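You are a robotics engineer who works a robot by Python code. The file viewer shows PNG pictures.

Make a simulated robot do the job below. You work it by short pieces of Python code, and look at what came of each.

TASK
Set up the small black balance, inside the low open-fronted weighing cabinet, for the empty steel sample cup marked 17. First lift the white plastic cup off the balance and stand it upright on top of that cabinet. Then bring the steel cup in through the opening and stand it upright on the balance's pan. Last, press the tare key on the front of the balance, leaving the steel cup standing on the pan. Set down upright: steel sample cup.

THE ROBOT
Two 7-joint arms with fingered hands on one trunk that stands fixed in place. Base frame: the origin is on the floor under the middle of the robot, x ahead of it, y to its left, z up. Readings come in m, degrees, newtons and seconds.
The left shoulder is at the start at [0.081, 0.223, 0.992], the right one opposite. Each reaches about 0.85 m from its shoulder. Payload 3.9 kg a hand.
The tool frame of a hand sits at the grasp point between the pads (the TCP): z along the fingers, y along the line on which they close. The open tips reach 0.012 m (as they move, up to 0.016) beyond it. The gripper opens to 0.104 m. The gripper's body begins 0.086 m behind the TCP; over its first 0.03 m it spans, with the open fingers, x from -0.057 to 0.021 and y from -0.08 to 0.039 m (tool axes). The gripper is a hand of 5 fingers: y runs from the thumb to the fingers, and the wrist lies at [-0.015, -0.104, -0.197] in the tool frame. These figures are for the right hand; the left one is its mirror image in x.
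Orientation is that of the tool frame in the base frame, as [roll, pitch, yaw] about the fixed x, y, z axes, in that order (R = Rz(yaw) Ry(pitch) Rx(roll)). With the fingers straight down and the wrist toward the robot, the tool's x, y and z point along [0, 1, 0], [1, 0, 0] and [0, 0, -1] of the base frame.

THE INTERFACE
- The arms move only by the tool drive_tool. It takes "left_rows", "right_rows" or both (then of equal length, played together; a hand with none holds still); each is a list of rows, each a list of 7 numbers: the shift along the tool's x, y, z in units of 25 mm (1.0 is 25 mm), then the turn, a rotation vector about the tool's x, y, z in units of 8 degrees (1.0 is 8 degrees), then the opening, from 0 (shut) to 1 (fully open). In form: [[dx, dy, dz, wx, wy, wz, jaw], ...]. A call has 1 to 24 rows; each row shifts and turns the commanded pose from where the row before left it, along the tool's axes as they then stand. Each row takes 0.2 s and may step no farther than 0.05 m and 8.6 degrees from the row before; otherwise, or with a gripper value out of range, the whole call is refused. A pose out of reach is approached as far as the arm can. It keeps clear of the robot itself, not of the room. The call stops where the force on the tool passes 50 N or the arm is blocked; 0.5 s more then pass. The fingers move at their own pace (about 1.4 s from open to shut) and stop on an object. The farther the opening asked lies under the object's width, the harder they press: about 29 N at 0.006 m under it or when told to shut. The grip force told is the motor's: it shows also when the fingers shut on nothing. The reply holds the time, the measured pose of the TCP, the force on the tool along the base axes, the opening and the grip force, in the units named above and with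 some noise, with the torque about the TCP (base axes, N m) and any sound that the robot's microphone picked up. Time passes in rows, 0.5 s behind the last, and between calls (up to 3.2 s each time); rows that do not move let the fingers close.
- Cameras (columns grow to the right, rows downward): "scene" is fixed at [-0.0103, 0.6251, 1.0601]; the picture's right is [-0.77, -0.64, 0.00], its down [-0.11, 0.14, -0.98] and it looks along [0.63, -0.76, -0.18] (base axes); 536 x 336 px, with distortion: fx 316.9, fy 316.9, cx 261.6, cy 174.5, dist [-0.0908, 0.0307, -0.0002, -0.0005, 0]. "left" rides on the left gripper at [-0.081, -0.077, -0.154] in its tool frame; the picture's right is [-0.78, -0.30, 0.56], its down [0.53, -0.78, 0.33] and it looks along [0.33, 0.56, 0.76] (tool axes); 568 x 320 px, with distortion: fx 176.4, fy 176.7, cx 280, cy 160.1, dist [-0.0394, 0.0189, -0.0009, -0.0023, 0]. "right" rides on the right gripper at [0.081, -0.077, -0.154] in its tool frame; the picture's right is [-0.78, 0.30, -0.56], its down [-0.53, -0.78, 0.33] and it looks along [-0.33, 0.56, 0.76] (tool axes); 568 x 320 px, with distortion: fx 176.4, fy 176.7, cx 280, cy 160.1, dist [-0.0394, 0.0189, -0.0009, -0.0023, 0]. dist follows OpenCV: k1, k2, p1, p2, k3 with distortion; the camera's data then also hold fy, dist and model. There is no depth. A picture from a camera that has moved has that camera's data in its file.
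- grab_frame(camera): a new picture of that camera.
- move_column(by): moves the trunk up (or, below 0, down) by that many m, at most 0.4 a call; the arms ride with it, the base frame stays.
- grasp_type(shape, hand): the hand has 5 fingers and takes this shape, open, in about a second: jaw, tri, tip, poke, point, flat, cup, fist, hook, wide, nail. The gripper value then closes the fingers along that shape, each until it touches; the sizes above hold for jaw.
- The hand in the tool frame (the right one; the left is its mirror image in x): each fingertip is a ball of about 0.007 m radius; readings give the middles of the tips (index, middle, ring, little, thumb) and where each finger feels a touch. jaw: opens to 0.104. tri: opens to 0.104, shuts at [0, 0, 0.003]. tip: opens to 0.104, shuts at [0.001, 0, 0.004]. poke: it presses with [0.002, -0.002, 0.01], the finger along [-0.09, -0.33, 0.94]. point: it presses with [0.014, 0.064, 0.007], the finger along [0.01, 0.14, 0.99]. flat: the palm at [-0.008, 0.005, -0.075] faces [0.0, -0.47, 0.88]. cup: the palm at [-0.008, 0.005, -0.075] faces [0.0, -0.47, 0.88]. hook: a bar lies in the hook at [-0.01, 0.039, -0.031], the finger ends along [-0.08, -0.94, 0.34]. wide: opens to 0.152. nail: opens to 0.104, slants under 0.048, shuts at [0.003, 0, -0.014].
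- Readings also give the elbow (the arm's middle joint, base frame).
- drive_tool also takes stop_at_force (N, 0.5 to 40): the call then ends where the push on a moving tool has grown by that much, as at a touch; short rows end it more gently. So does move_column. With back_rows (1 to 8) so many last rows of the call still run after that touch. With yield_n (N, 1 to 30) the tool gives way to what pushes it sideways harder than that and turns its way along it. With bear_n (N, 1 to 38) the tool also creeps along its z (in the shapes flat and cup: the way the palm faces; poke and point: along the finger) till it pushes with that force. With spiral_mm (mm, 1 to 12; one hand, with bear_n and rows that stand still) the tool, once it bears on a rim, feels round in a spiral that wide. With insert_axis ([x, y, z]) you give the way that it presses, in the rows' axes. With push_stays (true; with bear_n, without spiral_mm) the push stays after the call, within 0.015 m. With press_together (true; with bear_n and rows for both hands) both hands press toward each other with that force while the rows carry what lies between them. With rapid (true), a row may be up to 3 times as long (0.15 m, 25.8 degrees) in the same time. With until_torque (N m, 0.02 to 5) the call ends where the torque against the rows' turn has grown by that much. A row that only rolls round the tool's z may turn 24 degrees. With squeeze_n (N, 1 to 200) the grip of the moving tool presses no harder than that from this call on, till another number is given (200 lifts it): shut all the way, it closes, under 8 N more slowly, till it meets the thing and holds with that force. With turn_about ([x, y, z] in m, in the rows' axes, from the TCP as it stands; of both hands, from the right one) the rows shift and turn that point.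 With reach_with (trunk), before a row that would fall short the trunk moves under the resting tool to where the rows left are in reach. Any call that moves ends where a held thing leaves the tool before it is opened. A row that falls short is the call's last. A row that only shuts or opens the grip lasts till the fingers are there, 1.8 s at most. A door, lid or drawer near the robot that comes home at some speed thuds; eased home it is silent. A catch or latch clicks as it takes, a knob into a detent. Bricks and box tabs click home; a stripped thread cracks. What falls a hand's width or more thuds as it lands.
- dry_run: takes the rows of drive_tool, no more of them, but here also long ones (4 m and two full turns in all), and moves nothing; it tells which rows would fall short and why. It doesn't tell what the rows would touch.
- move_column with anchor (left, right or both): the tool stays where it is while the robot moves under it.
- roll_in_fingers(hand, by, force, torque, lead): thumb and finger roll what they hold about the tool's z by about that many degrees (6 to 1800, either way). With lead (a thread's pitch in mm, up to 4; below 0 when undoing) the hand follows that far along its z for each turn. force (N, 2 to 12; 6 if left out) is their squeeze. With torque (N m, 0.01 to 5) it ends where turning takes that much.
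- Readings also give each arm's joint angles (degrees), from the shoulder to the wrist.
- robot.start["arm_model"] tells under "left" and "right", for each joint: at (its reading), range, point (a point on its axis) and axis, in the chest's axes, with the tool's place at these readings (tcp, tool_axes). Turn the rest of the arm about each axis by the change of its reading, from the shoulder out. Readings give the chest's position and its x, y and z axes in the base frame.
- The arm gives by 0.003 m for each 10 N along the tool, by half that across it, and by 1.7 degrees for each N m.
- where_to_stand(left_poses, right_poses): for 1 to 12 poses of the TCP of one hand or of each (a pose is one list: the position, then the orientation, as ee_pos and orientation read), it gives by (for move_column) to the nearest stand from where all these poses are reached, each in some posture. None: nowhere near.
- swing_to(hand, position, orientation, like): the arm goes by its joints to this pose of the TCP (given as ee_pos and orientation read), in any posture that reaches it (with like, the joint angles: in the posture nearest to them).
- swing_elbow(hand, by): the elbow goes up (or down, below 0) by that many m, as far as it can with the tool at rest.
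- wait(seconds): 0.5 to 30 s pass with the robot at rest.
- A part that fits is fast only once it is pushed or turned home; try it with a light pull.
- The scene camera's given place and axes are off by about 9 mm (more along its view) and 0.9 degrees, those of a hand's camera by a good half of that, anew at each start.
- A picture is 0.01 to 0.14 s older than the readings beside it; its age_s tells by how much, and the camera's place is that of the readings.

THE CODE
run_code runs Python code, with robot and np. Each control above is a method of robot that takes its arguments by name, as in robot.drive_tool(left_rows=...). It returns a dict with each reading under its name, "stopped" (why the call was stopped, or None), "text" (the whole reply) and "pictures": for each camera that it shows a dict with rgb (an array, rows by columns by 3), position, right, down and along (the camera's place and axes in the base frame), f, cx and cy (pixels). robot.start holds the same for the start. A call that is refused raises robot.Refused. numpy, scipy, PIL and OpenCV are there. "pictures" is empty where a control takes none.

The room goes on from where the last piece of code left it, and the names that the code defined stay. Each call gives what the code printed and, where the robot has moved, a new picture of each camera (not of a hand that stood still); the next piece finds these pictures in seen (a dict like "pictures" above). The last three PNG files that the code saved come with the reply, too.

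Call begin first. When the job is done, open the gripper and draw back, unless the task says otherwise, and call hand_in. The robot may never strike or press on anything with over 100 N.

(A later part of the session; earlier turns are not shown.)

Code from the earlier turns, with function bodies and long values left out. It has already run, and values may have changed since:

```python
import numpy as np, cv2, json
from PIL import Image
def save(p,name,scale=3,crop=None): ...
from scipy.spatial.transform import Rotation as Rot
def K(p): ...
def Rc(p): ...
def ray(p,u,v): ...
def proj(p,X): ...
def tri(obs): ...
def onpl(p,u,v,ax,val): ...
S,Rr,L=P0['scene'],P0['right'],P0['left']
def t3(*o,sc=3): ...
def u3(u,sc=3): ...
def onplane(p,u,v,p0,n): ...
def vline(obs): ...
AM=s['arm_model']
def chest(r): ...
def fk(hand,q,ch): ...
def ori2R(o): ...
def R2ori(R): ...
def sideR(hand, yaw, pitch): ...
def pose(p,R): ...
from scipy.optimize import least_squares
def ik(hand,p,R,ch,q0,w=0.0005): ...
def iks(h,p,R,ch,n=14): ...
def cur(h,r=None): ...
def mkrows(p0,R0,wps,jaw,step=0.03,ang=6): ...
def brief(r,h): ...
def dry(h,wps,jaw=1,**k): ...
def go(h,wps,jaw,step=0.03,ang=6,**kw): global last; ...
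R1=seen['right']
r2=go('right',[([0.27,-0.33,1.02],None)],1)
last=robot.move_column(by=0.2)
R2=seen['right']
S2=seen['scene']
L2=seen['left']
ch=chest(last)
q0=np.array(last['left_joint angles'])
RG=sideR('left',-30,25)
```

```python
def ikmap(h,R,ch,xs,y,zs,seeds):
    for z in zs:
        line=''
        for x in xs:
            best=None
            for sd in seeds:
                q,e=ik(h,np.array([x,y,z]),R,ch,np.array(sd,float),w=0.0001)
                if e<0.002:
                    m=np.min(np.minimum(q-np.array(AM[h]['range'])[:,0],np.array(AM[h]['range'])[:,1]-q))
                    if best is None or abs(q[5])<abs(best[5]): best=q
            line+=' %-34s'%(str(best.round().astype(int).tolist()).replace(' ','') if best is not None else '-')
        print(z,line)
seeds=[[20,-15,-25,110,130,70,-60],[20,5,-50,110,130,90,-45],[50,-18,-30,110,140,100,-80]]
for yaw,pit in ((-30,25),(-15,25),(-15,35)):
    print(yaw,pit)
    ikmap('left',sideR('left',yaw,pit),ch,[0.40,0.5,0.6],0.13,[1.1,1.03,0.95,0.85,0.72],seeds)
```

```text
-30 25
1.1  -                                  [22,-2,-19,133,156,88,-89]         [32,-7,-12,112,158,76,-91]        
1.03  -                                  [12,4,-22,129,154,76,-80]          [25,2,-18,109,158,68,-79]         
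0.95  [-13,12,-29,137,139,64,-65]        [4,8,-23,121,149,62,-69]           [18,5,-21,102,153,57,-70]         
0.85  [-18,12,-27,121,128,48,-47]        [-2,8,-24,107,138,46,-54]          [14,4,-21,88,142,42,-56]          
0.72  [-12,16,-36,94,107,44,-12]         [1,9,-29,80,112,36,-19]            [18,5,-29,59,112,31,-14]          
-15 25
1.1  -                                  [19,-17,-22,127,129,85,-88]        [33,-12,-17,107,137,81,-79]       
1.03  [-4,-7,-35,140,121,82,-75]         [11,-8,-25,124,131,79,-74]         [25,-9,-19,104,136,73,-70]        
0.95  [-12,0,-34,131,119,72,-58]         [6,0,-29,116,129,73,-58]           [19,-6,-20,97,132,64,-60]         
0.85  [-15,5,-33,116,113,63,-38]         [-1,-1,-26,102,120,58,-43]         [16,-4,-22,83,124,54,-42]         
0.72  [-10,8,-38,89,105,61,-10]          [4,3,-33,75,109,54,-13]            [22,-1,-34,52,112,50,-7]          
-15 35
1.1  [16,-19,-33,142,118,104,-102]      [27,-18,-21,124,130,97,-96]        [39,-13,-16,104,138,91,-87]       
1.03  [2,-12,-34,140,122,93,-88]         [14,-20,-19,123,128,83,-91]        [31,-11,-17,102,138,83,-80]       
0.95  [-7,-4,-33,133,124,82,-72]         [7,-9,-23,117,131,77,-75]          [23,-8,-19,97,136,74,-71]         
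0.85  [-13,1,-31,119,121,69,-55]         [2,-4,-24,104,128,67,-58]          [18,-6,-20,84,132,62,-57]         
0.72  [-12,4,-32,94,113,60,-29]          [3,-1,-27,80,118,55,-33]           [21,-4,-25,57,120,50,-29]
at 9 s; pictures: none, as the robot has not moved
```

```python
RG=sideR('left',-25,25)
for tgt in ([0.52,0.2,1.13],):
  for sd in ([22,-2,-19,133,156,88,-89],[22,-15,-19,133,130,88,-89],[22,-15,-19,133,-50,-88,89]):
    q,e=ik('left',np.array(tgt),RG,ch,np.array(sd,float))
    print(q.round(),e)
    for t in np.linspace(0,1,11):
        p,R,pts=fk('left',q0+(q-q0)*t,ch);print('  ',p,pts[3],pts[5])
```

```text
[ 29.   2.  -9. 131. 162.  92. -92.] 5.566436062342736e-07
   [0.4449 0.2372 1.4124] [0.2222 0.4094 1.3775] [0.3398 0.2534 1.6093]
   [0.3797 0.1323 1.354 ] [0.2572 0.3928 1.3455] [0.3667 0.2119 1.5627]
   [0.2818 0.0838 1.3389] [0.2861 0.3757 1.3059] [0.3828 0.1784 1.5147]
   [0.1981 0.0977 1.3665] [0.3073 0.3583 1.26  ] [0.3896 0.1535 1.4678]
   [0.1669 0.1597 1.4141] [0.3195 0.3405 1.2095] [0.3894 0.1375 1.4235]
   [0.2017 0.2413 1.4485] [0.3217 0.3224 1.1564] [0.384  0.1299 1.3821]
   [0.2878 0.3105 1.4427] [0.3135 0.3041 1.103 ] [0.375  0.13   1.3433]
   [0.3921 0.3428 1.3888] [0.2949 0.2857 1.0512] [0.3632 0.1369 1.3063]
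   [0.4786 0.3287 1.3006] [0.2664 0.2671 1.0034] [0.3486 0.1491 1.2702]
   [0.5234 0.2749 1.2052] [0.229  0.2485 0.9615] [0.3306 0.1653 1.2346]
   [0.52 0.2  1.13] [0.1839 0.2298 0.9272] [0.3081 0.1836 1.1999]
[  28.   -6.   -5.  131.  158.   89. -101.] 1.6099799446152116e-06
   [0.4449 0.2372 1.4124] [0.2222 0.4094 1.3775] [0.3398 0.2534 1.6093]
   [0.3795 0.1262 1.355 ] [0.2596 0.3887 1.3463] [0.3656 0.2059 1.5636]
   [0.2793 0.0742 1.3399] [0.2906 0.3673 1.3064] [0.3798 0.1679 1.5165]
   [0.1934 0.0879 1.3677] [0.3132 0.3452 1.2594] [0.3848 0.1403 1.4709]
   [0.1616 0.152  1.415 ] [0.3259 0.3227 1.2074] [0.3831 0.1231 1.4282]
   [0.1979 0.2362 1.4477] [0.3276 0.2998 1.1526] [0.3771 0.1161 1.3886]
   [0.2862 0.3067 1.4386] [0.318  0.2766 1.0978] [0.3687 0.1181 1.3511]
   [0.3914 0.3387 1.3812] [0.2972 0.2532 1.0454] [0.3585 0.1277 1.3144]
   [0.4774 0.3236 1.2918] [0.266  0.2298 0.9978] [0.346  0.1432 1.2771]
   [0.5216 0.2706 1.1991] [0.2256 0.2064 0.9575] [0.3297 0.1625 1.2387]
   [0.52 0.2  1.13] [0.178  0.1831 0.9261] [0.3081 0.1836 1.1998]
[ 28.  -7.  -4. 131. -22. -88.  78.] 1.5821359493259833e-06
   [0.4449 0.2372 1.4124] [0.2222 0.4094 1.3775] [0.3398 0.2534 1.6093]
   [0.4684 0.0951 1.3984] [0.2598 0.3884 1.3464] [0.3654 0.2053 1.5637]
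   [ 0.4404 -0.0229  1.4151] [0.2909 0.3666 1.3065] [0.3796 0.167  1.5167]
   [ 0.3949 -0.0843  1.4638] [0.3136 0.3441 1.2594] [0.3843 0.1391 1.4711]
   [ 0.3708 -0.0802  1.5239] [0.3264 0.3212 1.2072] [0.3824 0.1219 1.4286]
   [ 0.3884 -0.0266  1.562 ] [0.3281 0.2978 1.1524] [0.3764 0.1149 1.3892]
   [0.4401 0.0476 1.5519] [0.3183 0.2742 1.0974] [0.3681 0.1171 1.3518]
   [0.5002 0.1161 1.4875] [0.2973 0.2504 1.045 ] [0.358  0.127  1.3151]
   [0.5424 0.1649 1.3819] [0.2658 0.2266 0.9976] [0.3457 0.1427 1.2777]
   [0.5508 0.1916 1.2562] [0.2252 0.2028 0.9574] [0.3296 0.1623 1.2391]
   [0.52 0.2  1.13] [0.1774 0.1791 0.9263] [0.3081 0.1835 1.1998]
at 9 s; pictures: none, as the robot has not moved
```

```python
last=robot.swing_to(hand='left',position=[0.52,0.2,1.13],orientation=[float(x) for x in R2ori(RG)],like=[28,-4,-8,131,-22,-90,82]); brief(last,'left')
```

```text
t 15.8 stop None pos [0.5198, 0.1993, 1.1292] ori [-179.8, 65.3, 155.0] F [-0.2, 0.3, 0.7] w 0.1036 gf 0.1 
   q [66.6, 50.6, -64.2, 131.7, 11.3, -96.1, 150.9] elbow [0.2199, 0.4656, 1.1257]
at 16 s; pictures: scene, left
```

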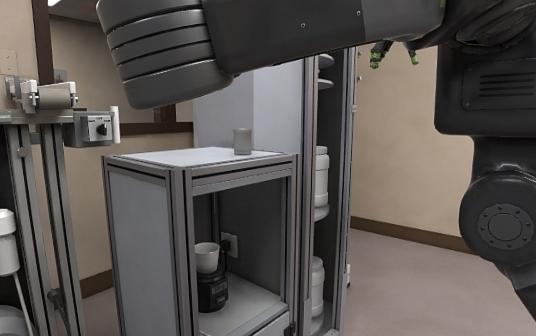

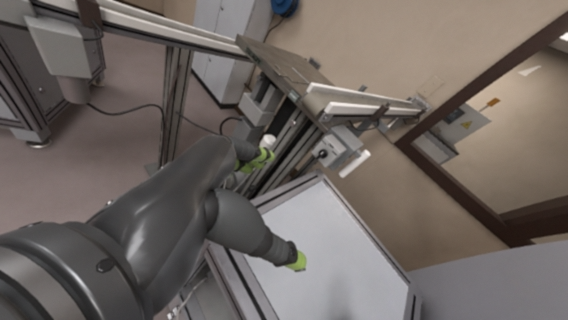

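```python
last=robot.swing_elbow(hand='left',by=-0.19); brief(last,'left')
dry('left',[([0.46,0.13,1.06],None),([0.41,0.10,1.0],None),([0.39,0.10,0.9],None)])
```

```text
t 17.8 stop None pos [0.5205, 0.2017, 1.1297] ori [-179.8, 65.1, 155.0] F [0.0, -0.2, 0.7] w 0.1036 gf 0.0 
   q [30.0, 11.0, -14.6, 131.6, -14.5, -93.9, 97.2] elbow [0.1876, 0.2811, 0.9407]
11 every row is in reach
left fingertips at the last pose, as now bent (base frame): [[0.419, 0.149, 0.904], [0.414, 0.152, 0.888], [0.404, 0.158, 0.875], [0.382, 0.165, 0.869], [0.366, 0.044, 0.899]]
at 18 s; pictures: scene
```

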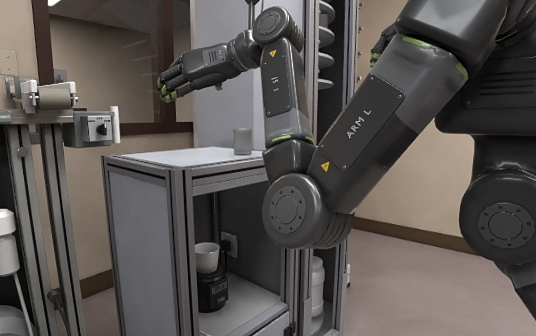

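```python
go('left',[([0.45,0.12,1.07],None),([0.41,0.08,1.02],None)],1)
```

```text
t 20.6 stop None pos [0.4109, 0.0786, 1.0197] ori [179.9, 65.2, 154.9] F [0.2, 0.7, -0.4] w 0.1036 gf 0.1 
   q [12.0, 10.8, -49.4, 136.5, -46.4, -95.2, 120.0] elbow [0.09, 0.2713, 0.8931]
   > left joints allow a turn about the tool's z of: [200.0, -30.0]
at 21 s; pictures: scene, left
```

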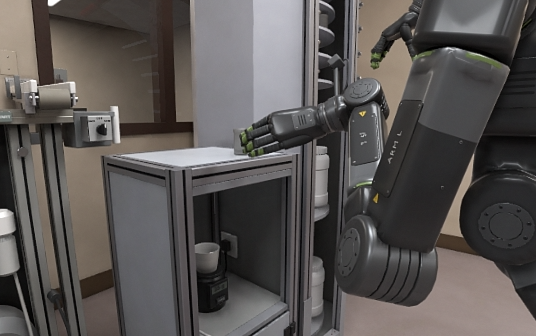

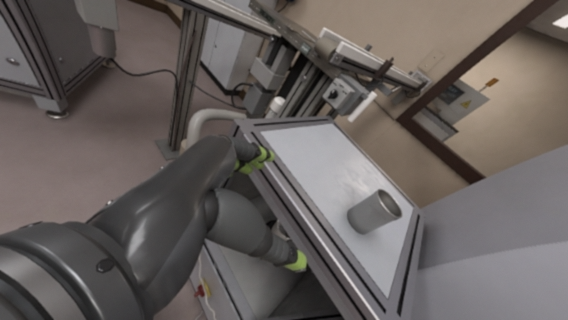

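```python
L3=seen['left'];S3=seen['scene']
def virt(p,target,f=900,size=(900,700)):
    a=np.array(target,float)-p['position'];a/=np.linalg.norm(a)
    r=np.cross(a,[0,0,1]);r/=np.linalg.norm(r);d=np.cross(a,r)
    v={'position':np.array(p['position']),'right':r,'down':d,'along':a,'f':f,'fy':f,'cx':size[0]/2,'cy':size[1]/2,'dist':np.zeros(5)}
    m1,m2=cv2.initUndistortRectifyMap(K(p),np.array(p['dist'],float),Rc(v).T@Rc(p),K(v),size,cv2.CV_32FC1)
    v['rgb']=cv2.remap(np.ascontiguousarray(p['rgb']).astype(np.uint8),m1,m2,cv2.INTER_CUBIC)
    return v
def show(v,name,gamma=1.0,grid=False):
    im=(255*(v['rgb']/255.)**gamma).astype(np.uint8).copy()
    if grid:
        for x in range(0,im.shape[1],100): cv2.line(im,(x,0),(x,8),(255,255,0),1);cv2.putText(im,str(x),(x+2,20),0,0.4,(255,255,0))
        for y in range(0,im.shape[0],100): cv2.line(im,(0,y),(8,y),(255,255,0),1);cv2.putText(im,str(y),(10,y+4),0,0.4,(255,255,0))
    Image.fromarray(im).save(name)
V3=virt(L3,[0.584,-0.02,0.99],1400);show(V3,'a.png')
go('left',[([0.395,0.08,0.92],None)],1)
last=robot.move_column(by=-0.2);brief(last,'left');print(last['chest position'],last['chest axes'],last['right_ee_pos'])
```

```text
t 21.9 stop None pos [0.3945, 0.0813, 0.9194] ori [179.7, 65.3, 154.6] F [-0.3, 0.3, 0.1] w 0.1036 gf 0.0 
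   q [1.7, 18.2, -53.1, 126.6, -53.4, -83.0, 138.4] elbow [0.0294, 0.3106, 0.8954]
   > left joints allow a turn about the tool's z of: [360.0, -60.0]
t 25.1 stop None pos [0.394, 0.0792, 0.7192] ori [179.5, 65.0, 154.6] F [0.3, 0.2, -0.8] w 0.1036 gf 0.0 
   q [4.9, 17.2, -57.1, 136.5, -64.4, -85.3, 133.7] elbow [0.0401, 0.3068, 0.6706]
[0.0447, -0.0012, 0.9958] [[0.9664, 0.0005, -0.257], [-0.0001, 1.0, 0.0014], [0.257, -0.0014, 0.9664]] [0.2703, -0.3306, 1.0199]
at 25 s; pictures: scene, right, left, a.png
```

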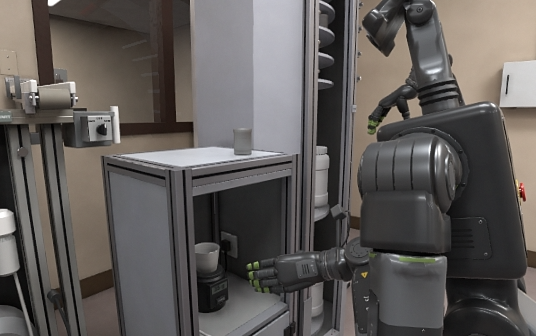

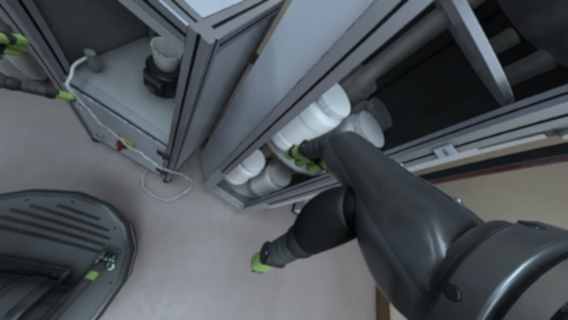

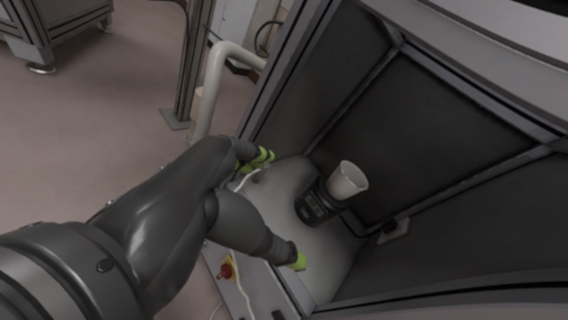

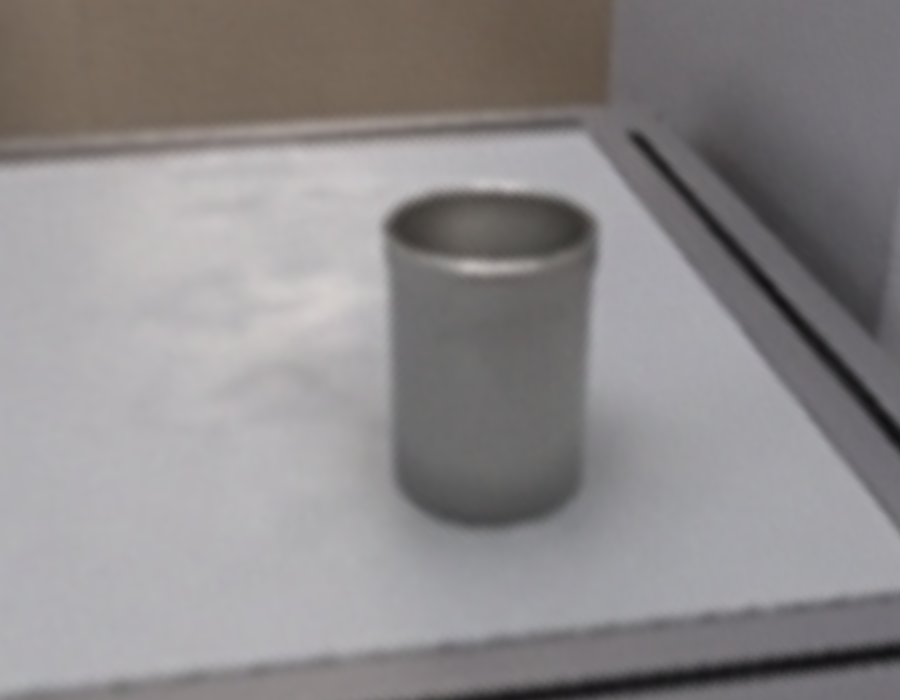

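```python
L4=seen['left'];S4=seen['scene'];R4=seen['right']
T=[0.68,0.05,0.61]
VL4=virt(L4,T,1400);VR4=virt(R4,T,2200);VS4=virt(S2,T,2600)
show(VL4,'a.png',0.6,1);show(VR4,'b.png',0.6,1);show(VS4,'c.png',0.6,1)
```

```text
at 25 s; pictures: a.png, b.png, c.png
```

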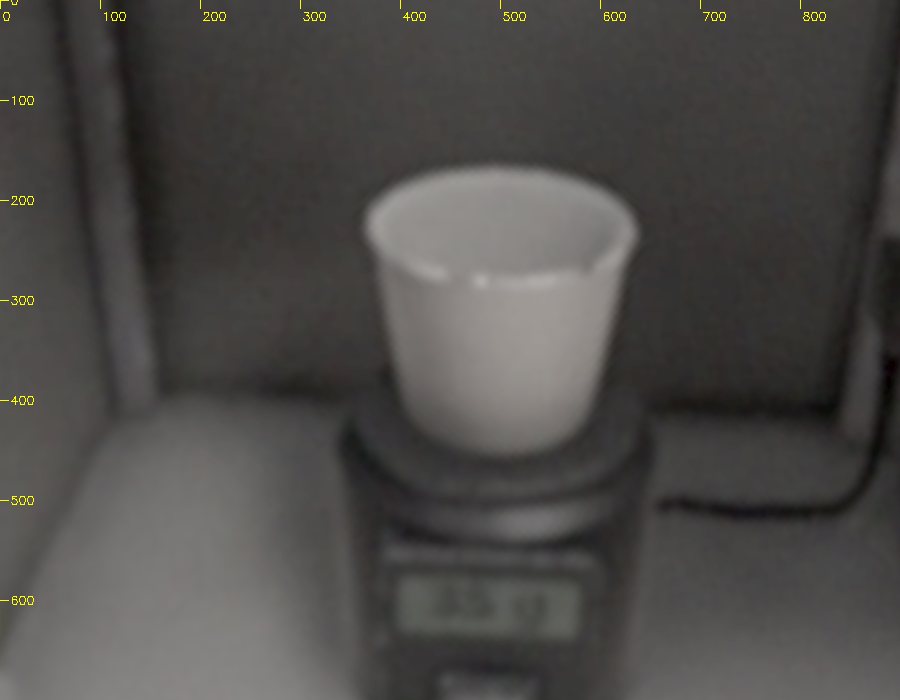

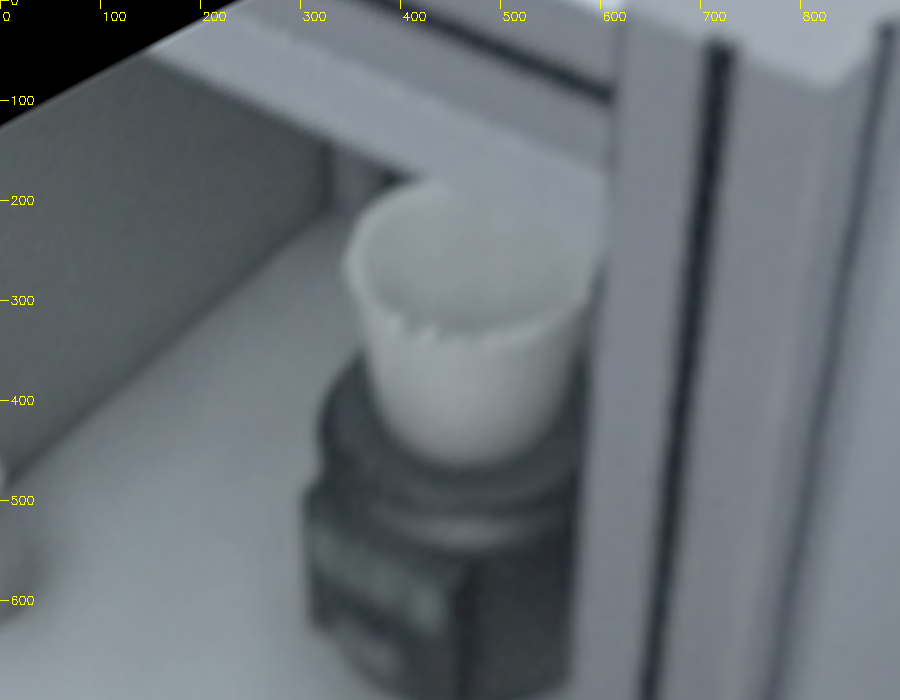

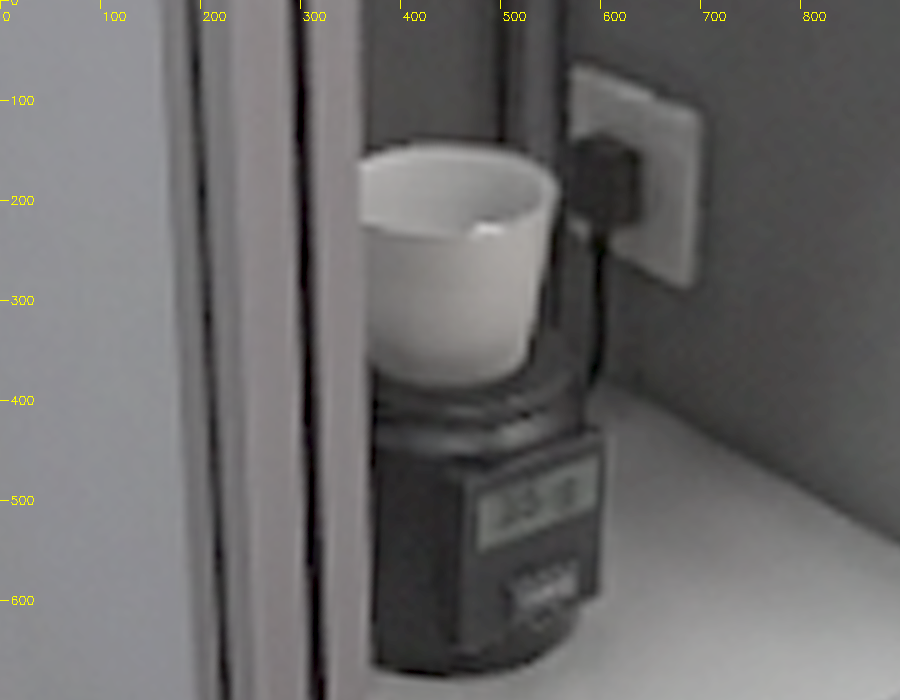

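```python
print('rim',tri([(VL4,501,227),(VR4,476,257),(VS4,440,189)]))
print('disp TL',tri([(VL4,396,573),(VR4,312,522),(VS4,478,489)]))
print('disp BR',tri([(VL4,578,641),(VR4,440,640),(VS4,597,509)]))
print('key',tri([(VL4,488,692),(VR4,365,650),(VS4,545,590)]))
go('left',[([0.47,0.12,0.70],RG)],1)
L5=robot.grab_frame(camera='left')['pictures']['left']
go('left',[([0.52,0.04,0.69],RG)],1)
```

```text
rim (array([0.6874, 0.0388, 0.6611]), [0.009, 0.006, 0.0127])
disp TL (array([0.6236, 0.0712, 0.5677]), [0.0076, 0.0074, 0.0146])
disp BR (array([0.6192, 0.0128, 0.5411]), [0.0079, 0.0069, 0.014])
key (array([0.6157, 0.0429, 0.5191]), [0.0069, 0.0076, 0.013])
t 27.0 stop None pos [0.4672, 0.1178, 0.7003] ori [-179.5, 64.9, 155.4] F [-0.7, 0.7, 0.9] w 0.1036 gf 0.1 
   q [11.2, 22.0, -45.7, 129.3, -49.5, -77.7, 137.2] elbow [0.0768, 0.3312, 0.68]
   > left joints allow a turn about the tool's z of: [360.0, -70.0]
t 28.6 stop None pos [0.5245, 0.0413, 0.6909] ori [-179.5, 64.9, 155.4] F [0.0, -0.2, -0.2] w 0.1036 gf 0.1 
   q [21.7, 8.4, -49.3, 113.2, -51.2, -78.0, 136.6] elbow [0.1344, 0.2557, 0.6698]
   > left joints allow a turn about the tool's z of: [360.0, -40.0]
at 29 s; pictures: scene, left
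```

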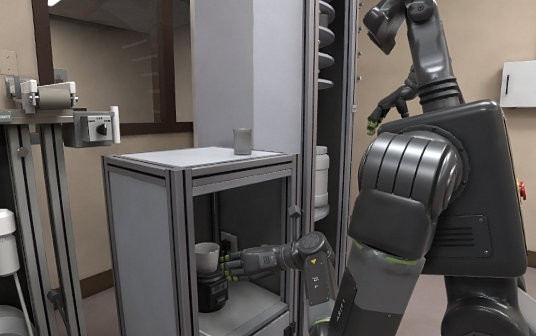

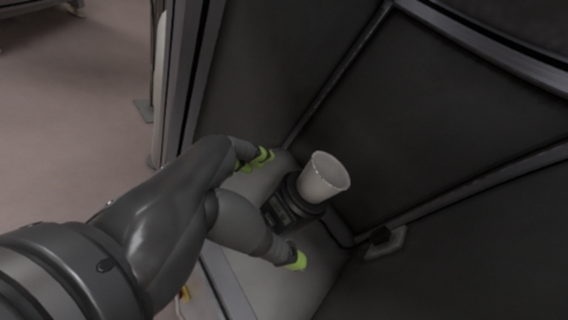

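```python
L6=seen['left'];S6=seen['scene'];r6=last
T=[0.68,0.04,0.60]
VL5=virt(L5,T,1200);VL6=virt(L6,T,1100)
show(VL5,'a.png',0.6,1);show(VL6,'b.png',0.6,1)
p,R=cur('left');tips=np.array(last['left_fingertips'])@R.T+p
uv=proj(L6,tips);print(uv)
im=cv2.resize(L6['rgb'][130:290,200:360].astype(np.uint8),None,fx=6,fy=6,interpolation=cv2.INTER_CUBIC)
for (u,v),X in zip(uv,tips):
    rr=0.007*176/((X-L6['position'])@L6['along'])
    cv2.circle(im,(int((u-200+.5)*6),int((v-130+.5)*6)),int(rr*6),(255,0,0),1)
Image.fromarray(im).save('c.png')
print(R.T@(L6['position']-p),R.T@Rc(L6))
```

```text
[[271.5623 152.0749]
 [261.9244 157.8711]
 [249.6491 164.1779]
 [230.5771 167.4328]
 [301.3678 253.5423]]
[-0.0817 -0.0759 -0.1548] [[-0.7774  0.5348  0.3311]
 [-0.296  -0.7754  0.5577]
 [ 0.5551  0.3356  0.761 ]]
at 29 s; pictures: a.png, b.png, c.png
```

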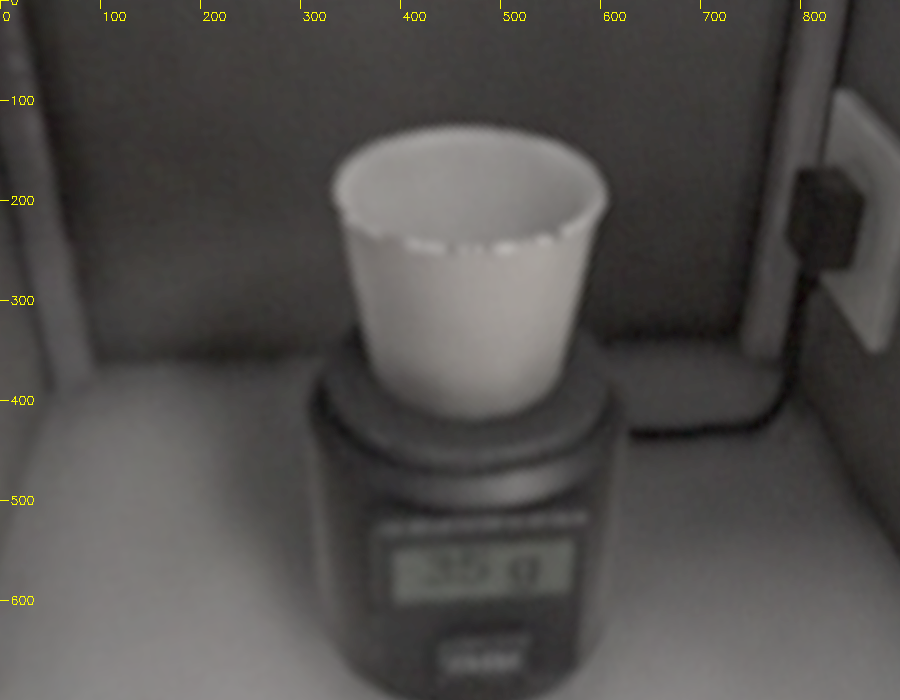

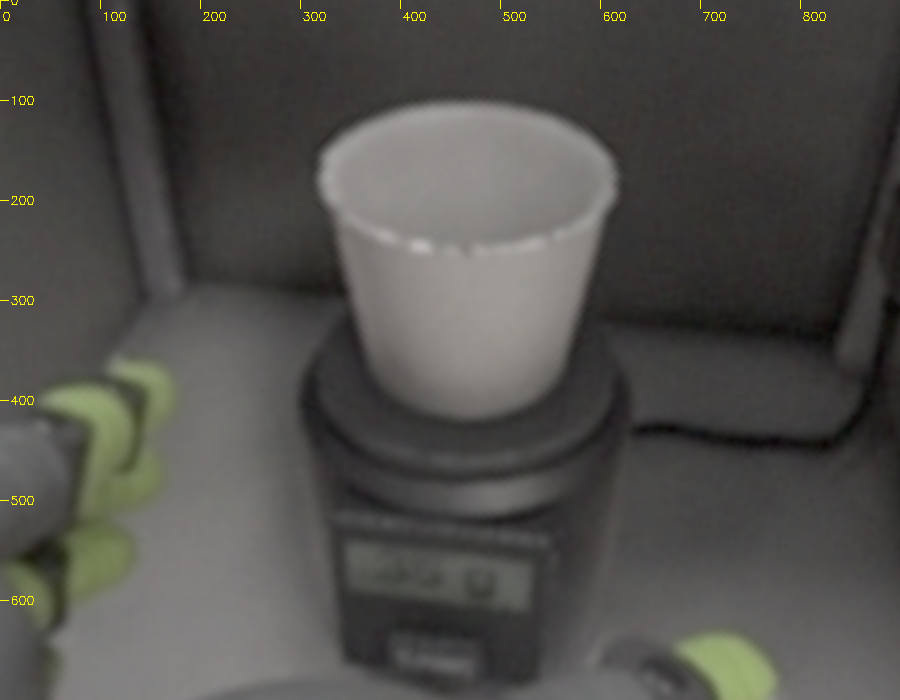

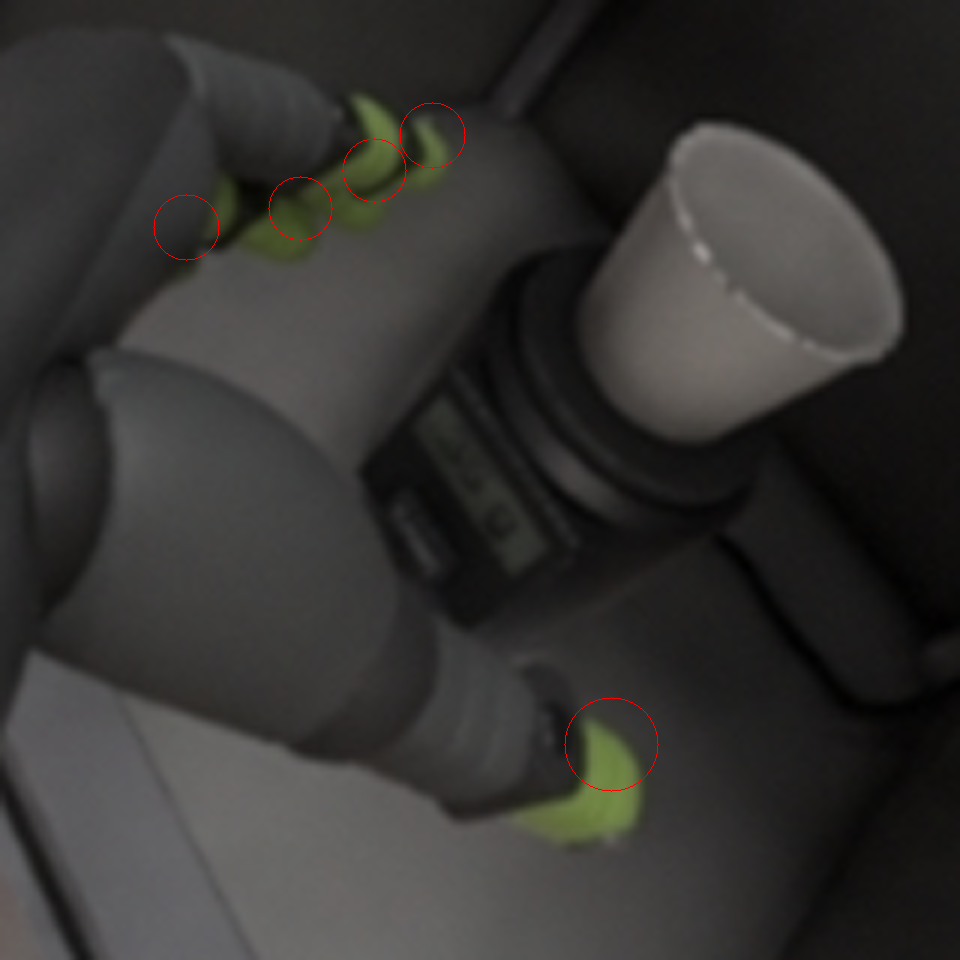

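```python
views={'S':S2,'L':L,'L2':L2,'L3':L3,'R':Rr,'R1':R1,'R2':R2}
feat={'FR':[0.513,-0.1206,0.945],'BR':[0.85,-0.142,0.945],'FL':[0.5347,0.2283,0.955],'BL':[0.8665,0.2096,0.953],'rim':[0.5843,-0.0215,1.026]}
cen={}
def mosaic(vn,fn,name,half=20,sc=6,gam=0.8):
    rows=[]
    for v in vn:
        row=[]
        for f in fn:
            u,w=np.round(proj(views[v],feat[f])[0]).astype(int);cen[v,f]=(u,w)
            big=np.pad(views[v]['rgb'],((200,200),(200,200),(0,0)))
            pt=big[w+200-half:w+200+half+1,u+200-half:u+200+half+1] if -150<u<700 and -150<w<450 else np.zeros((2*half+1,2*half+1,3))
            pt=cv2.resize((255*(pt/255.)**gam).astype(np.uint8),None,fx=sc,fy=sc,interpolation=cv2.INTER_CUBIC)
            c=pt.shape[0]//2
            cv2.drawMarker(pt,(c,c),(255,0,0),cv2.MARKER_CROSS,8,1);cv2.putText(pt,v+' '+f,(3,14),0,0.5,(255,255,0))
            row.append(pt)
        rows.append(np.hstack(row))
    Image.fromarray(np.vstack(rows)).save(name)
mosaic(['S','L','L2','L3'],list(feat),'a.png');mosaic(['R','R1','R2'],list(feat),'b.png')
```

```text
at 29 s; pictures: a.png, b.png
```

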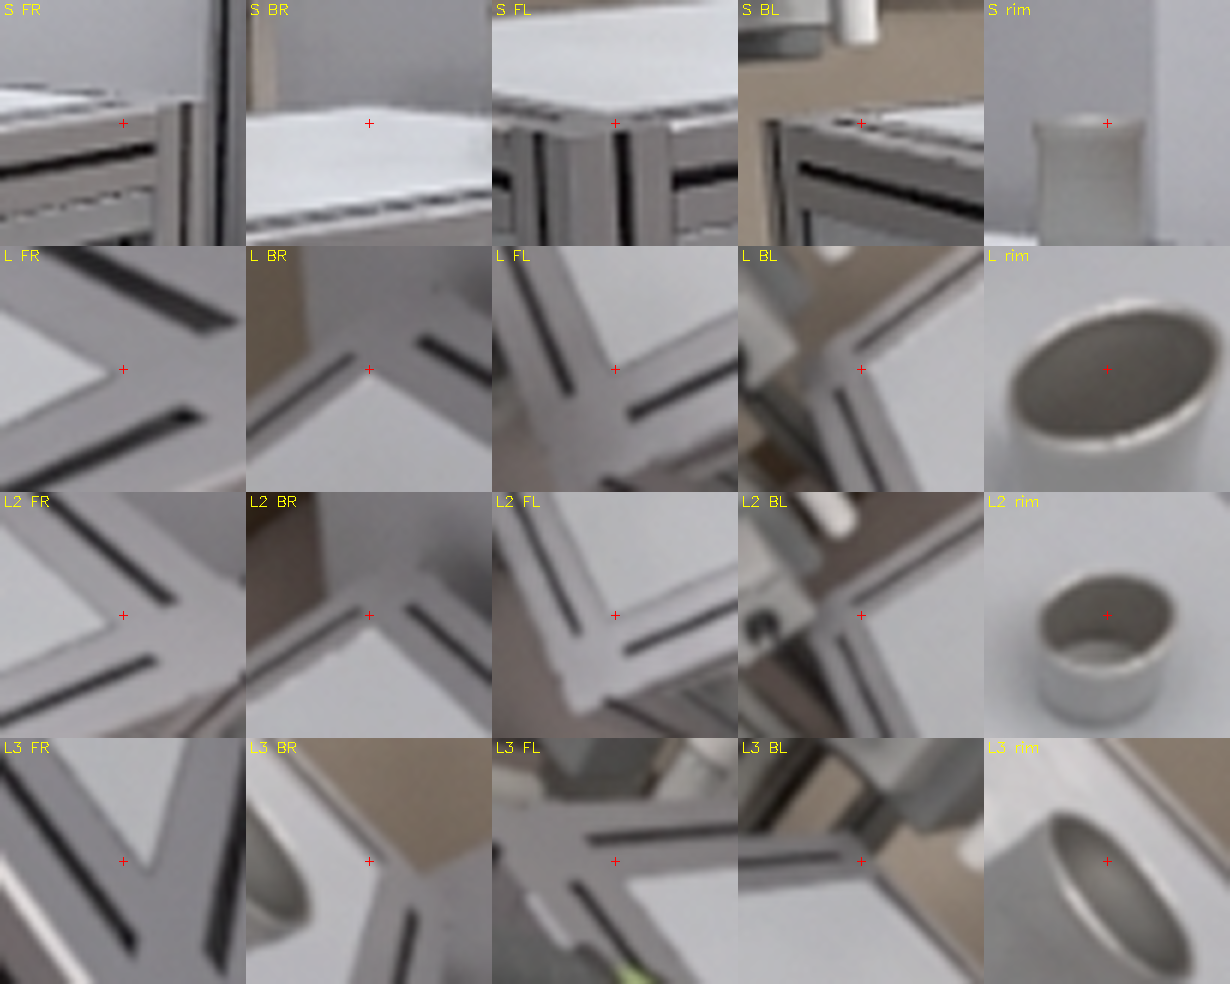

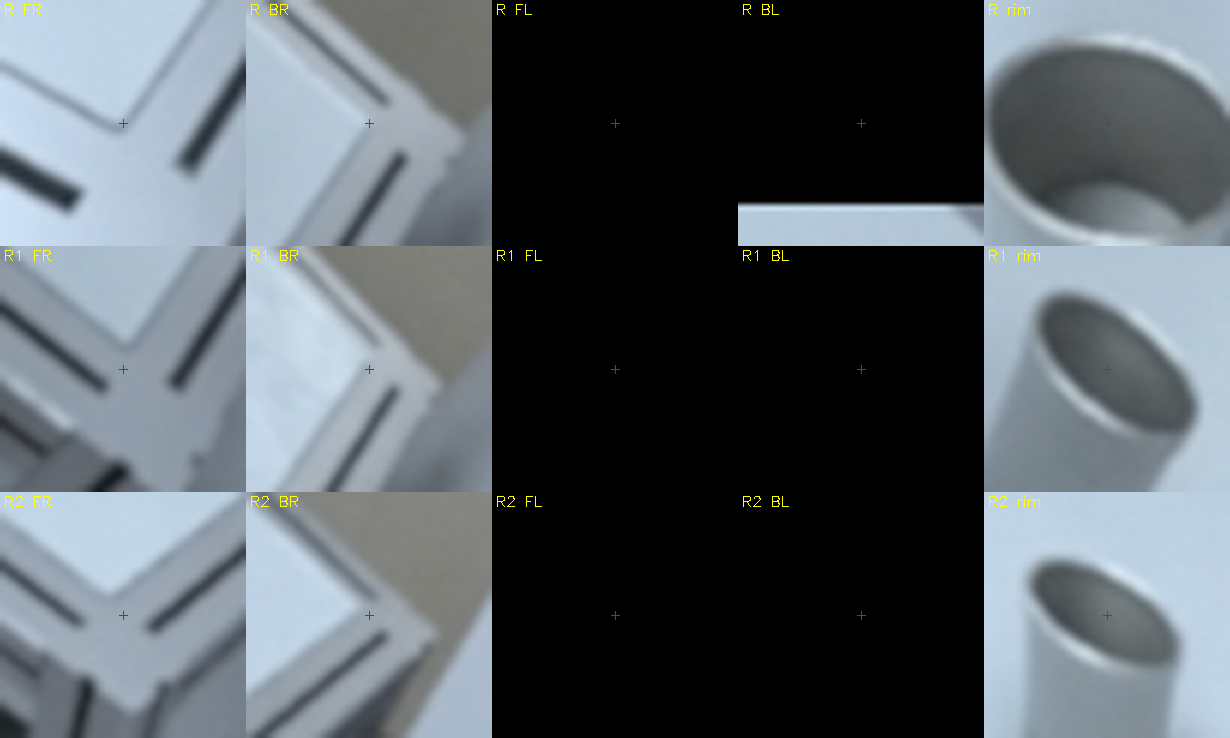

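```python
obs=[] # (camname, view, featname, u, v, sigma)
def addm(v,f,x,y,sg=0.7):
    u0,v0=cen[v,f]; obs.append((v[0],views[v],f,u0+((x%246)-122.5)/6,v0+((y%246)-122.5)/6,sg))
for v,f,x,y in [('S','BR',372,107),('S','FL',618,112),('S','rim',1089,123),
 ('L','FR',110,373),('L','BR',370,374),('L','FL',617,372),('L','BL',866,371),('L','rim',1114,375),
 ('L2','FR',111,625),('L2','BR',371,626),('L2','FL',612,615),('L2','BL',861,620),('L2','rim',1108,621),
 ('L3','FR',149,874),('L3','BR',382,871),('L3','FL',624,878),('L3','BL',860,877),('L3','rim',1121,897),
 ('R','FR',120,131),('R','BR',368,123),('R','rim',1119,140),
 ('R1','FR',129,347),('R1','BR',369,358),('R1','rim',1116,363),
 ('R2','FR',107,597),('R2','BR',360,611),('R2','rim',1104,614)]: addm(v,f,x,y)
def addv(cam,V,src,f,x,y,sg=0.6):
    o,d=ray(V,x,y);u,w=proj(src,o+d)[0];obs.append((cam,src,f,u,w,sg))
for cam,V,src,d in [('L',VL4,L4,{'wrim':(501,227),'dTL':(396,573),'dTR':(581,580),'dBL':(400,635),'dBR':(578,641),'key':(488,692)}),
  ('L',VL5,L5,{'wrim':(470,190),'dTL':(391,545),'dTR':(575,538),'dBL':(394,605),'dBR':(572,597),'key':(484,660)}),
  ('L',VL6,L6,{'wrim':(468,177),'dTL':(344,540),'dTR':(535,557),'dBL':(349,596),'dBR':(531,613),'key':(434,658)}),
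  ('R',VR4,R4,{'wrim':(476,257),'dTL':(312,522),'dBR':(440,640),'key':(365,650)}),
  ('S',VS4,S2,{'wrim':(440,189),'dTL':(478,489),'dTR':(598,452),'dBL':(481,553),'dBR':(597,509),'key':(545,590)})]:
    for f,(x,y) in d.items(): addv(cam,V,src,f,x,y,1.2 if cam=='R' else 0.6)
feat.update({'wrim':[0.687,0.039,0.66],'dTL':[0.62,0.07,0.567],'dTR':[0.62,0.01,0.567],'dBL':[0.62,0.07,0.54],'dBR':[0.62,0.01,0.54],'key':[0.616,0.043,0.52]})
fixed={'thumb':tips[4],'index':tips[0]}
obs.append(('L',L6,'thumb',200+590/6-.5,130+790/6-.5,2.0));obs.append(('L',L6,'index',200+415/6-.5,130+155/6-.5,2.0))
CAL={'L':np.zeros(6),'R':np.zeros(6),'S':np.zeros(6)}
def cal(p,c,x=None):
    x=CAL[c] if x is None else x
    R=Rc(p);q=dict(p);q['position']=np.array(p['position'])+R@x[:3];R2_=R@Rot.from_rotvec(x[3:]).as_matrix()
    q['right'],q['down'],q['along']=R2_.T;return q
def BA():
    fn=list(feat)
    sig={'L':[.0035]*3+[np.radians(.4)]*3,'R':[.0035]*3+[np.radians(.4)]*3,'S':[.006,.006,.01]+[np.radians(.6)]*3}
    def res(x):
        C={c:x[6*i:6*i+6] for i,c in enumerate('LRS')};F={f:x[18+3*i:21+3*i] for i,f in enumerate(fn)};F.update(fixed)
        r=[(proj(cal(p,c,C[c]),F[f])[0]-[u,v])/sg for c,p,f,u,v,sg in obs]
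        r+= [C[c]/sig[c] for c in 'LRS']
        z=np.array([F[k][2] for k in('FR','BR','FL','BL')]);r.append((z-z.mean())/0.0005)
        r.append([(F['dTL'][2]-F['dTR'][2])/0.0005,(F['dBL'][2]-F['dBR'][2])/0.0005])
        return np.concatenate(r)
    r=least_squares(res,np.r_[np.concatenate([CAL[c] for c in 'LRS']),np.concatenate([feat[f] for f in fn])],loss='soft_l1',x_scale=0.01)
    sd=np.sqrt(np.diag(np.linalg.inv(r.jac.T@r.jac)))
    for i,c in enumerate('LRS'): CAL[c]=r.x[6*i:6*i+6];print(c,CAL[c][:3],np.degrees(CAL[c][3:]))
    for i,f in enumerate(fn): feat[f]=r.x[18+3*i:21+3*i];print(f,feat[f],sd[18+3*i:21+3*i])
    e=r.fun[:2*len(obs)].reshape(-1,2);print('rms',np.sqrt((e**2).mean()),[(o[0],o[2],x.round(1)) for o,x in zip(obs,e) if np.abs(x).max()>1.6])
BA()
im=cv2.resize(S6['rgb'][230:300,190:290].astype(np.uint8),None,fx=10,fy=10,interpolation=cv2.INTER_CUBIC)
for (u,v) in proj(cal(S6,'S'),tips): cv2.circle(im,(int((u-190+.5)*10),int((v-230+.5)*10)),26,(255,0,0),1)
Image.fromarray(im).save('c.png')
```

```text
L [ 0.0011 -0.002   0.001 ] [ 0.4831  0.4039 -0.5798]
R [-0.0011 -0.0011  0.0064] [0.242  0.3723 0.6338]
S [ 0.0049  0.0004 -0.0223] [0.0419 0.2612 0.0596]
FR [ 0.5147 -0.1196  0.958 ] [0.0025 0.0015 0.0022]
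BR [ 0.8415 -0.1429  0.9579] [0.0038 0.0018 0.0022]
FL [0.5369 0.2213 0.9579] [0.0022 0.0017 0.0022]
BL [0.8615 0.2024 0.9579] [0.0042 0.0024 0.0022]
rim [ 0.5856 -0.0278  1.0299] [0.0026 0.0014 0.0023]
wrim [0.6936 0.0355 0.6631] [0.0041 0.0016 0.003 ]
dTL [0.6326 0.07   0.5654] [0.0032 0.0015 0.0033]
dTR [0.6288 0.0092 0.5653] [0.0036 0.0018 0.0033]
dBL [0.6312 0.0697 0.5392] [0.0032 0.0016 0.0034]
dBR [0.6277 0.0092 0.5391] [0.0035 0.0017 0.0034]
key [0.6255 0.0399 0.5149] [0.0034 0.0016 0.0038]
rms 0.7814486006168155 [('L', 'wrim', array([ 1.9, -1.5])), ('L', 'wrim', array([-0.1,  2.4])), ('L', 'dTR', array([-1.1,  2.2])), ('L', 'dBR', array([-1.1,  2. ])), ('L', 'key', array([-0.2,  2.3]))]
at 29 s; pictures: c.png
```

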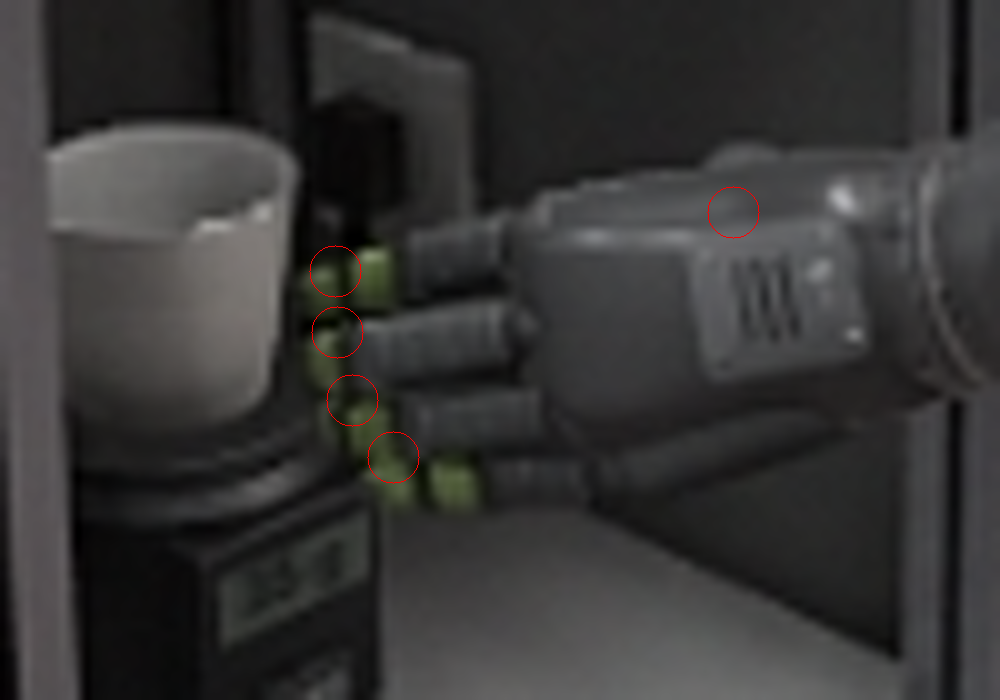

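```python
for i,(x,y) in enumerate([(331,287),(333,357),(347,420),(393,482)]):
    fixed['t%d'%i]=tips[i];obs.append(('S',S6,'t%d'%i,190+x/10-.5,230+y/10-.5,0.9))
BA()
def vray(V,src,c,x,y):
    o,d=ray(V,x,y);u,w=proj(src,o+d)[0];return ray(cal(src,c),u,w)
def fitc(pts,x0,fixxy=None):
    rays=[vray(*a) for a in pts]
    def f(x):
        c=x[:2] if fixxy is None else fixxy
        return np.r_[[np.linalg.norm((o+d*(x[2]-o[2])/d[2])[:2]-c)-x[3] for o,d in rays],1e-4*(x-x0)]
    r=least_squares(f,x0);return r.x,np.abs(r.fun).max()
def PP(V,src,c,l): return [(V,src,c,x,y) for x,y in l]
rim=PP(VL4,L4,'L',[(365,227),(637,235),(500,166),(500,288)])+PP(VL5,L5,'L',[(333,190),(607,195),(470,126),(470,254)])+PP(VL6,L6,'L',[(319,175),(618,182),(468,101),(468,255)])+PP(VS4,S2,'S',[(558,188),(440,143),(440,236)])+PP(VR4,R4,'R',[(346,262),(470,342)])
xr,e=fitc(rim,np.array([.69,.035,.665,.045]));print('rim',xr,e)
base=PP(VL4,L4,'L',[(500,456),(410,418),(588,422)])+PP(VL5,L5,'L',[(470,419),(378,380),(558,385)])+PP(VL6,L6,'L',[(468,417),(372,368),(564,372)])+PP(VS4,S2,'S',[(440,387),(522,362)])+PP(VR4,R4,'R',[(465,465),(385,425)])
print('base',fitc(base,np.array([.69,.035,.6,.033])),fitc(base,np.array([.69,.035,.6,.033]),xr[:2]))
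pan=PP(VL4,L4,'L',[(500,495),(355,420),(643,420)])+PP(VL5,L5,'L',[(470,462),(325,385),(610,385)])+PP(VL6,L6,'L',[(468,462),(318,380),(617,380)])+PP(VS4,S2,'S',[(440,405)])
print('pan',fitc(pan,np.array([.69,.035,.6,.05])),fitc(pan,np.array([.69,.035,.6,.05]),xr[:2]))
```

```text
L [ 0.0018 -0.0024  0.0001] [ 0.4337  0.446  -0.6967]
R [-0.     -0.0008  0.0051] [0.2796 0.3633 0.6294]
S [ 0.0054 -0.0035 -0.0174] [-0.0459  0.2671 -0.0249]
FR [ 0.5141 -0.12    0.9601] [0.002  0.0014 0.0017]
BR [ 0.8403 -0.1431  0.96  ] [0.0034 0.0017 0.0017]
FL [0.5356 0.2198 0.9601] [0.0016 0.0014 0.0017]
BL [0.8588 0.2013 0.9601] [0.0038 0.0021 0.0017]
rim [ 0.5849 -0.0283  1.0318] [0.0022 0.0012 0.0018]
wrim [0.6916 0.035  0.6659] [0.0035 0.0014 0.0024]
dTL [0.6307 0.069  0.5689] [0.0024 0.0012 0.0025]
dTR [0.627  0.0087 0.5688] [0.003  0.0017 0.0025]
dBL [0.6292 0.0687 0.543 ] [0.0025 0.0013 0.0025]
dBR [0.6258 0.0087 0.543 ] [0.0028 0.0016 0.0025]
key [0.6237 0.039  0.5188] [0.0028 0.0014 0.0029]
rms 0.7970686140342902 [('L', 'wrim', array([ 2.1, -1.7])), ('L', 'dTL', array([ 1.8, -1.2])), ('L', 'dTR', array([ 1.7, -1.1])), ('L', 'wrim', array([-0.1,  2.1])), ('L', 'dTR', array([-1.3,  2. ])), ('L', 'dBR', array([-1.3,  1.8])), ('L', 'key', array([-0.4,  2.1])), ('S', 'dTL', array([-0.2,  1.8]))]
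rim [0.692  0.0349 0.6672 0.0462] 0.008255788527605619
base (array([0.6881, 0.0347, 0.5985, 0.0332]), np.float64(0.005630303198225474)) (array([0.69  , 0.035 , 0.5969, 0.0345]), np.float64(0.005628618554834444))
pan (array([0.6799, 0.0352, 0.6018, 0.0497]), np.float64(0.006870667516424796)) (array([0.69  , 0.035 , 0.5962, 0.0523]), np.float64(0.008670181993698005))
at 29 s; pictures: none, as the robot has not moved
```

```python
def go(h,wps,jaw,step=0.02,ang=5,settle=2,quiet=False,**kw):
    global last
    rows=mkrows(*cur(h),wps,jaw,step,ang)+[[0,0,0,0,0,0,float(jaw)]]*settle
    for i in range(0,len(rows),24):
        last=robot.drive_tool(**{h+'_rows':rows[i:i+24]},**kw)
        if last['stopped']: break
    if not quiet: brief(last,h)
    return last
last=robot.grasp_type(shape='tri',hand='left');print(last['left_fingertips'])
WC=np.array([0.690,0.035]);hd=np.array([np.cos(np.radians(-25)),np.sin(np.radians(-25))])
pre=np.r_[WC-0.09*hd,0.655]
dry('left',[(pre,RG),(np.r_[WC,0.648],RG),(np.r_[WC,0.68],RG),([0.42,0.06,0.70],RG)],step=0.04)
go('left',[(pre,RG)],1)
```

```text
[[-0.008, 0.0576, 0.0025], [0.0094, 0.0587, 0.0045], [0.0257, -0.0077, -0.0529], [0.0352, -0.0088, -0.0566], [0.0002, -0.0605, 0.0022]]
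14 every row is in reach
left fingertips at the last pose, as now bent (base frame): [[0.448, 0.11, 0.707], [0.443, 0.114, 0.691], [0.362, 0.079, 0.701], [0.354, 0.081, 0.692], [0.394, 0.005, 0.7]]
t 31.2 stop None pos [0.6081, 0.0756, 0.6578] ori [179.3, 65.3, 154.4] F [-0.1, -0.5, 0.4] w 0.1019 gf 0.0 
   q [29.8, 10.5, -43.6, 98.2, -44.4, -67.0, 141.7] elbow [0.1821, 0.2697, 0.684]
   > left joints allow a turn about the tool's z of: [230.0, -80.0]
at 31 s; pictures: scene, left
```

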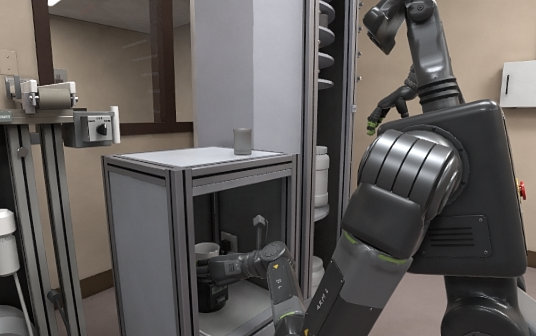

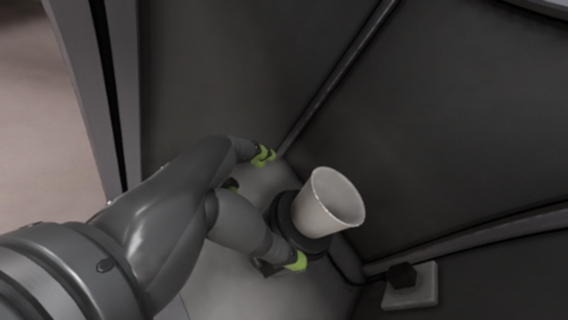

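```python
L7=seen['left'];S7=seen['scene']
def circ(c,z,r,n=48): 
    a=np.linspace(0,2*np.pi,n,endpoint=False);return np.c_[c[0]+r*np.cos(a),c[1]+r*np.sin(a),np.full(n,z)]
def overlay(src,c,T,f,name,sets,gam=0.6,size=(900,700)):
    V=virt(cal(src,c),T,f,size);im=(255*(V['rgb']/255.)**gam).astype(np.uint8).copy()
    for X in sets:
        for u,v in proj(V,X): cv2.circle(im,(int(round(u)),int(round(v))),2,(255,0,0),-1)
    V2=dict(V);V2['rgb']=im;show(V2,name,1,1);return V
def wtips(h='left'):
    p,R=cur(h);return np.array(last[h+'_fingertips'])@R.T+p
sets=[circ(WC,0.667,0.045),circ(WC,0.598,0.033),circ(WC,0.598,0.05),wtips()]
V7=overlay(L7,'L',[0.66,0.05,0.63],700,'a.png',sets)
overlay(S7,'S',[0.64,0.06,0.63],2600,'b.png',sets);
```

```text
at 31 s; pictures: a.png, b.png
```

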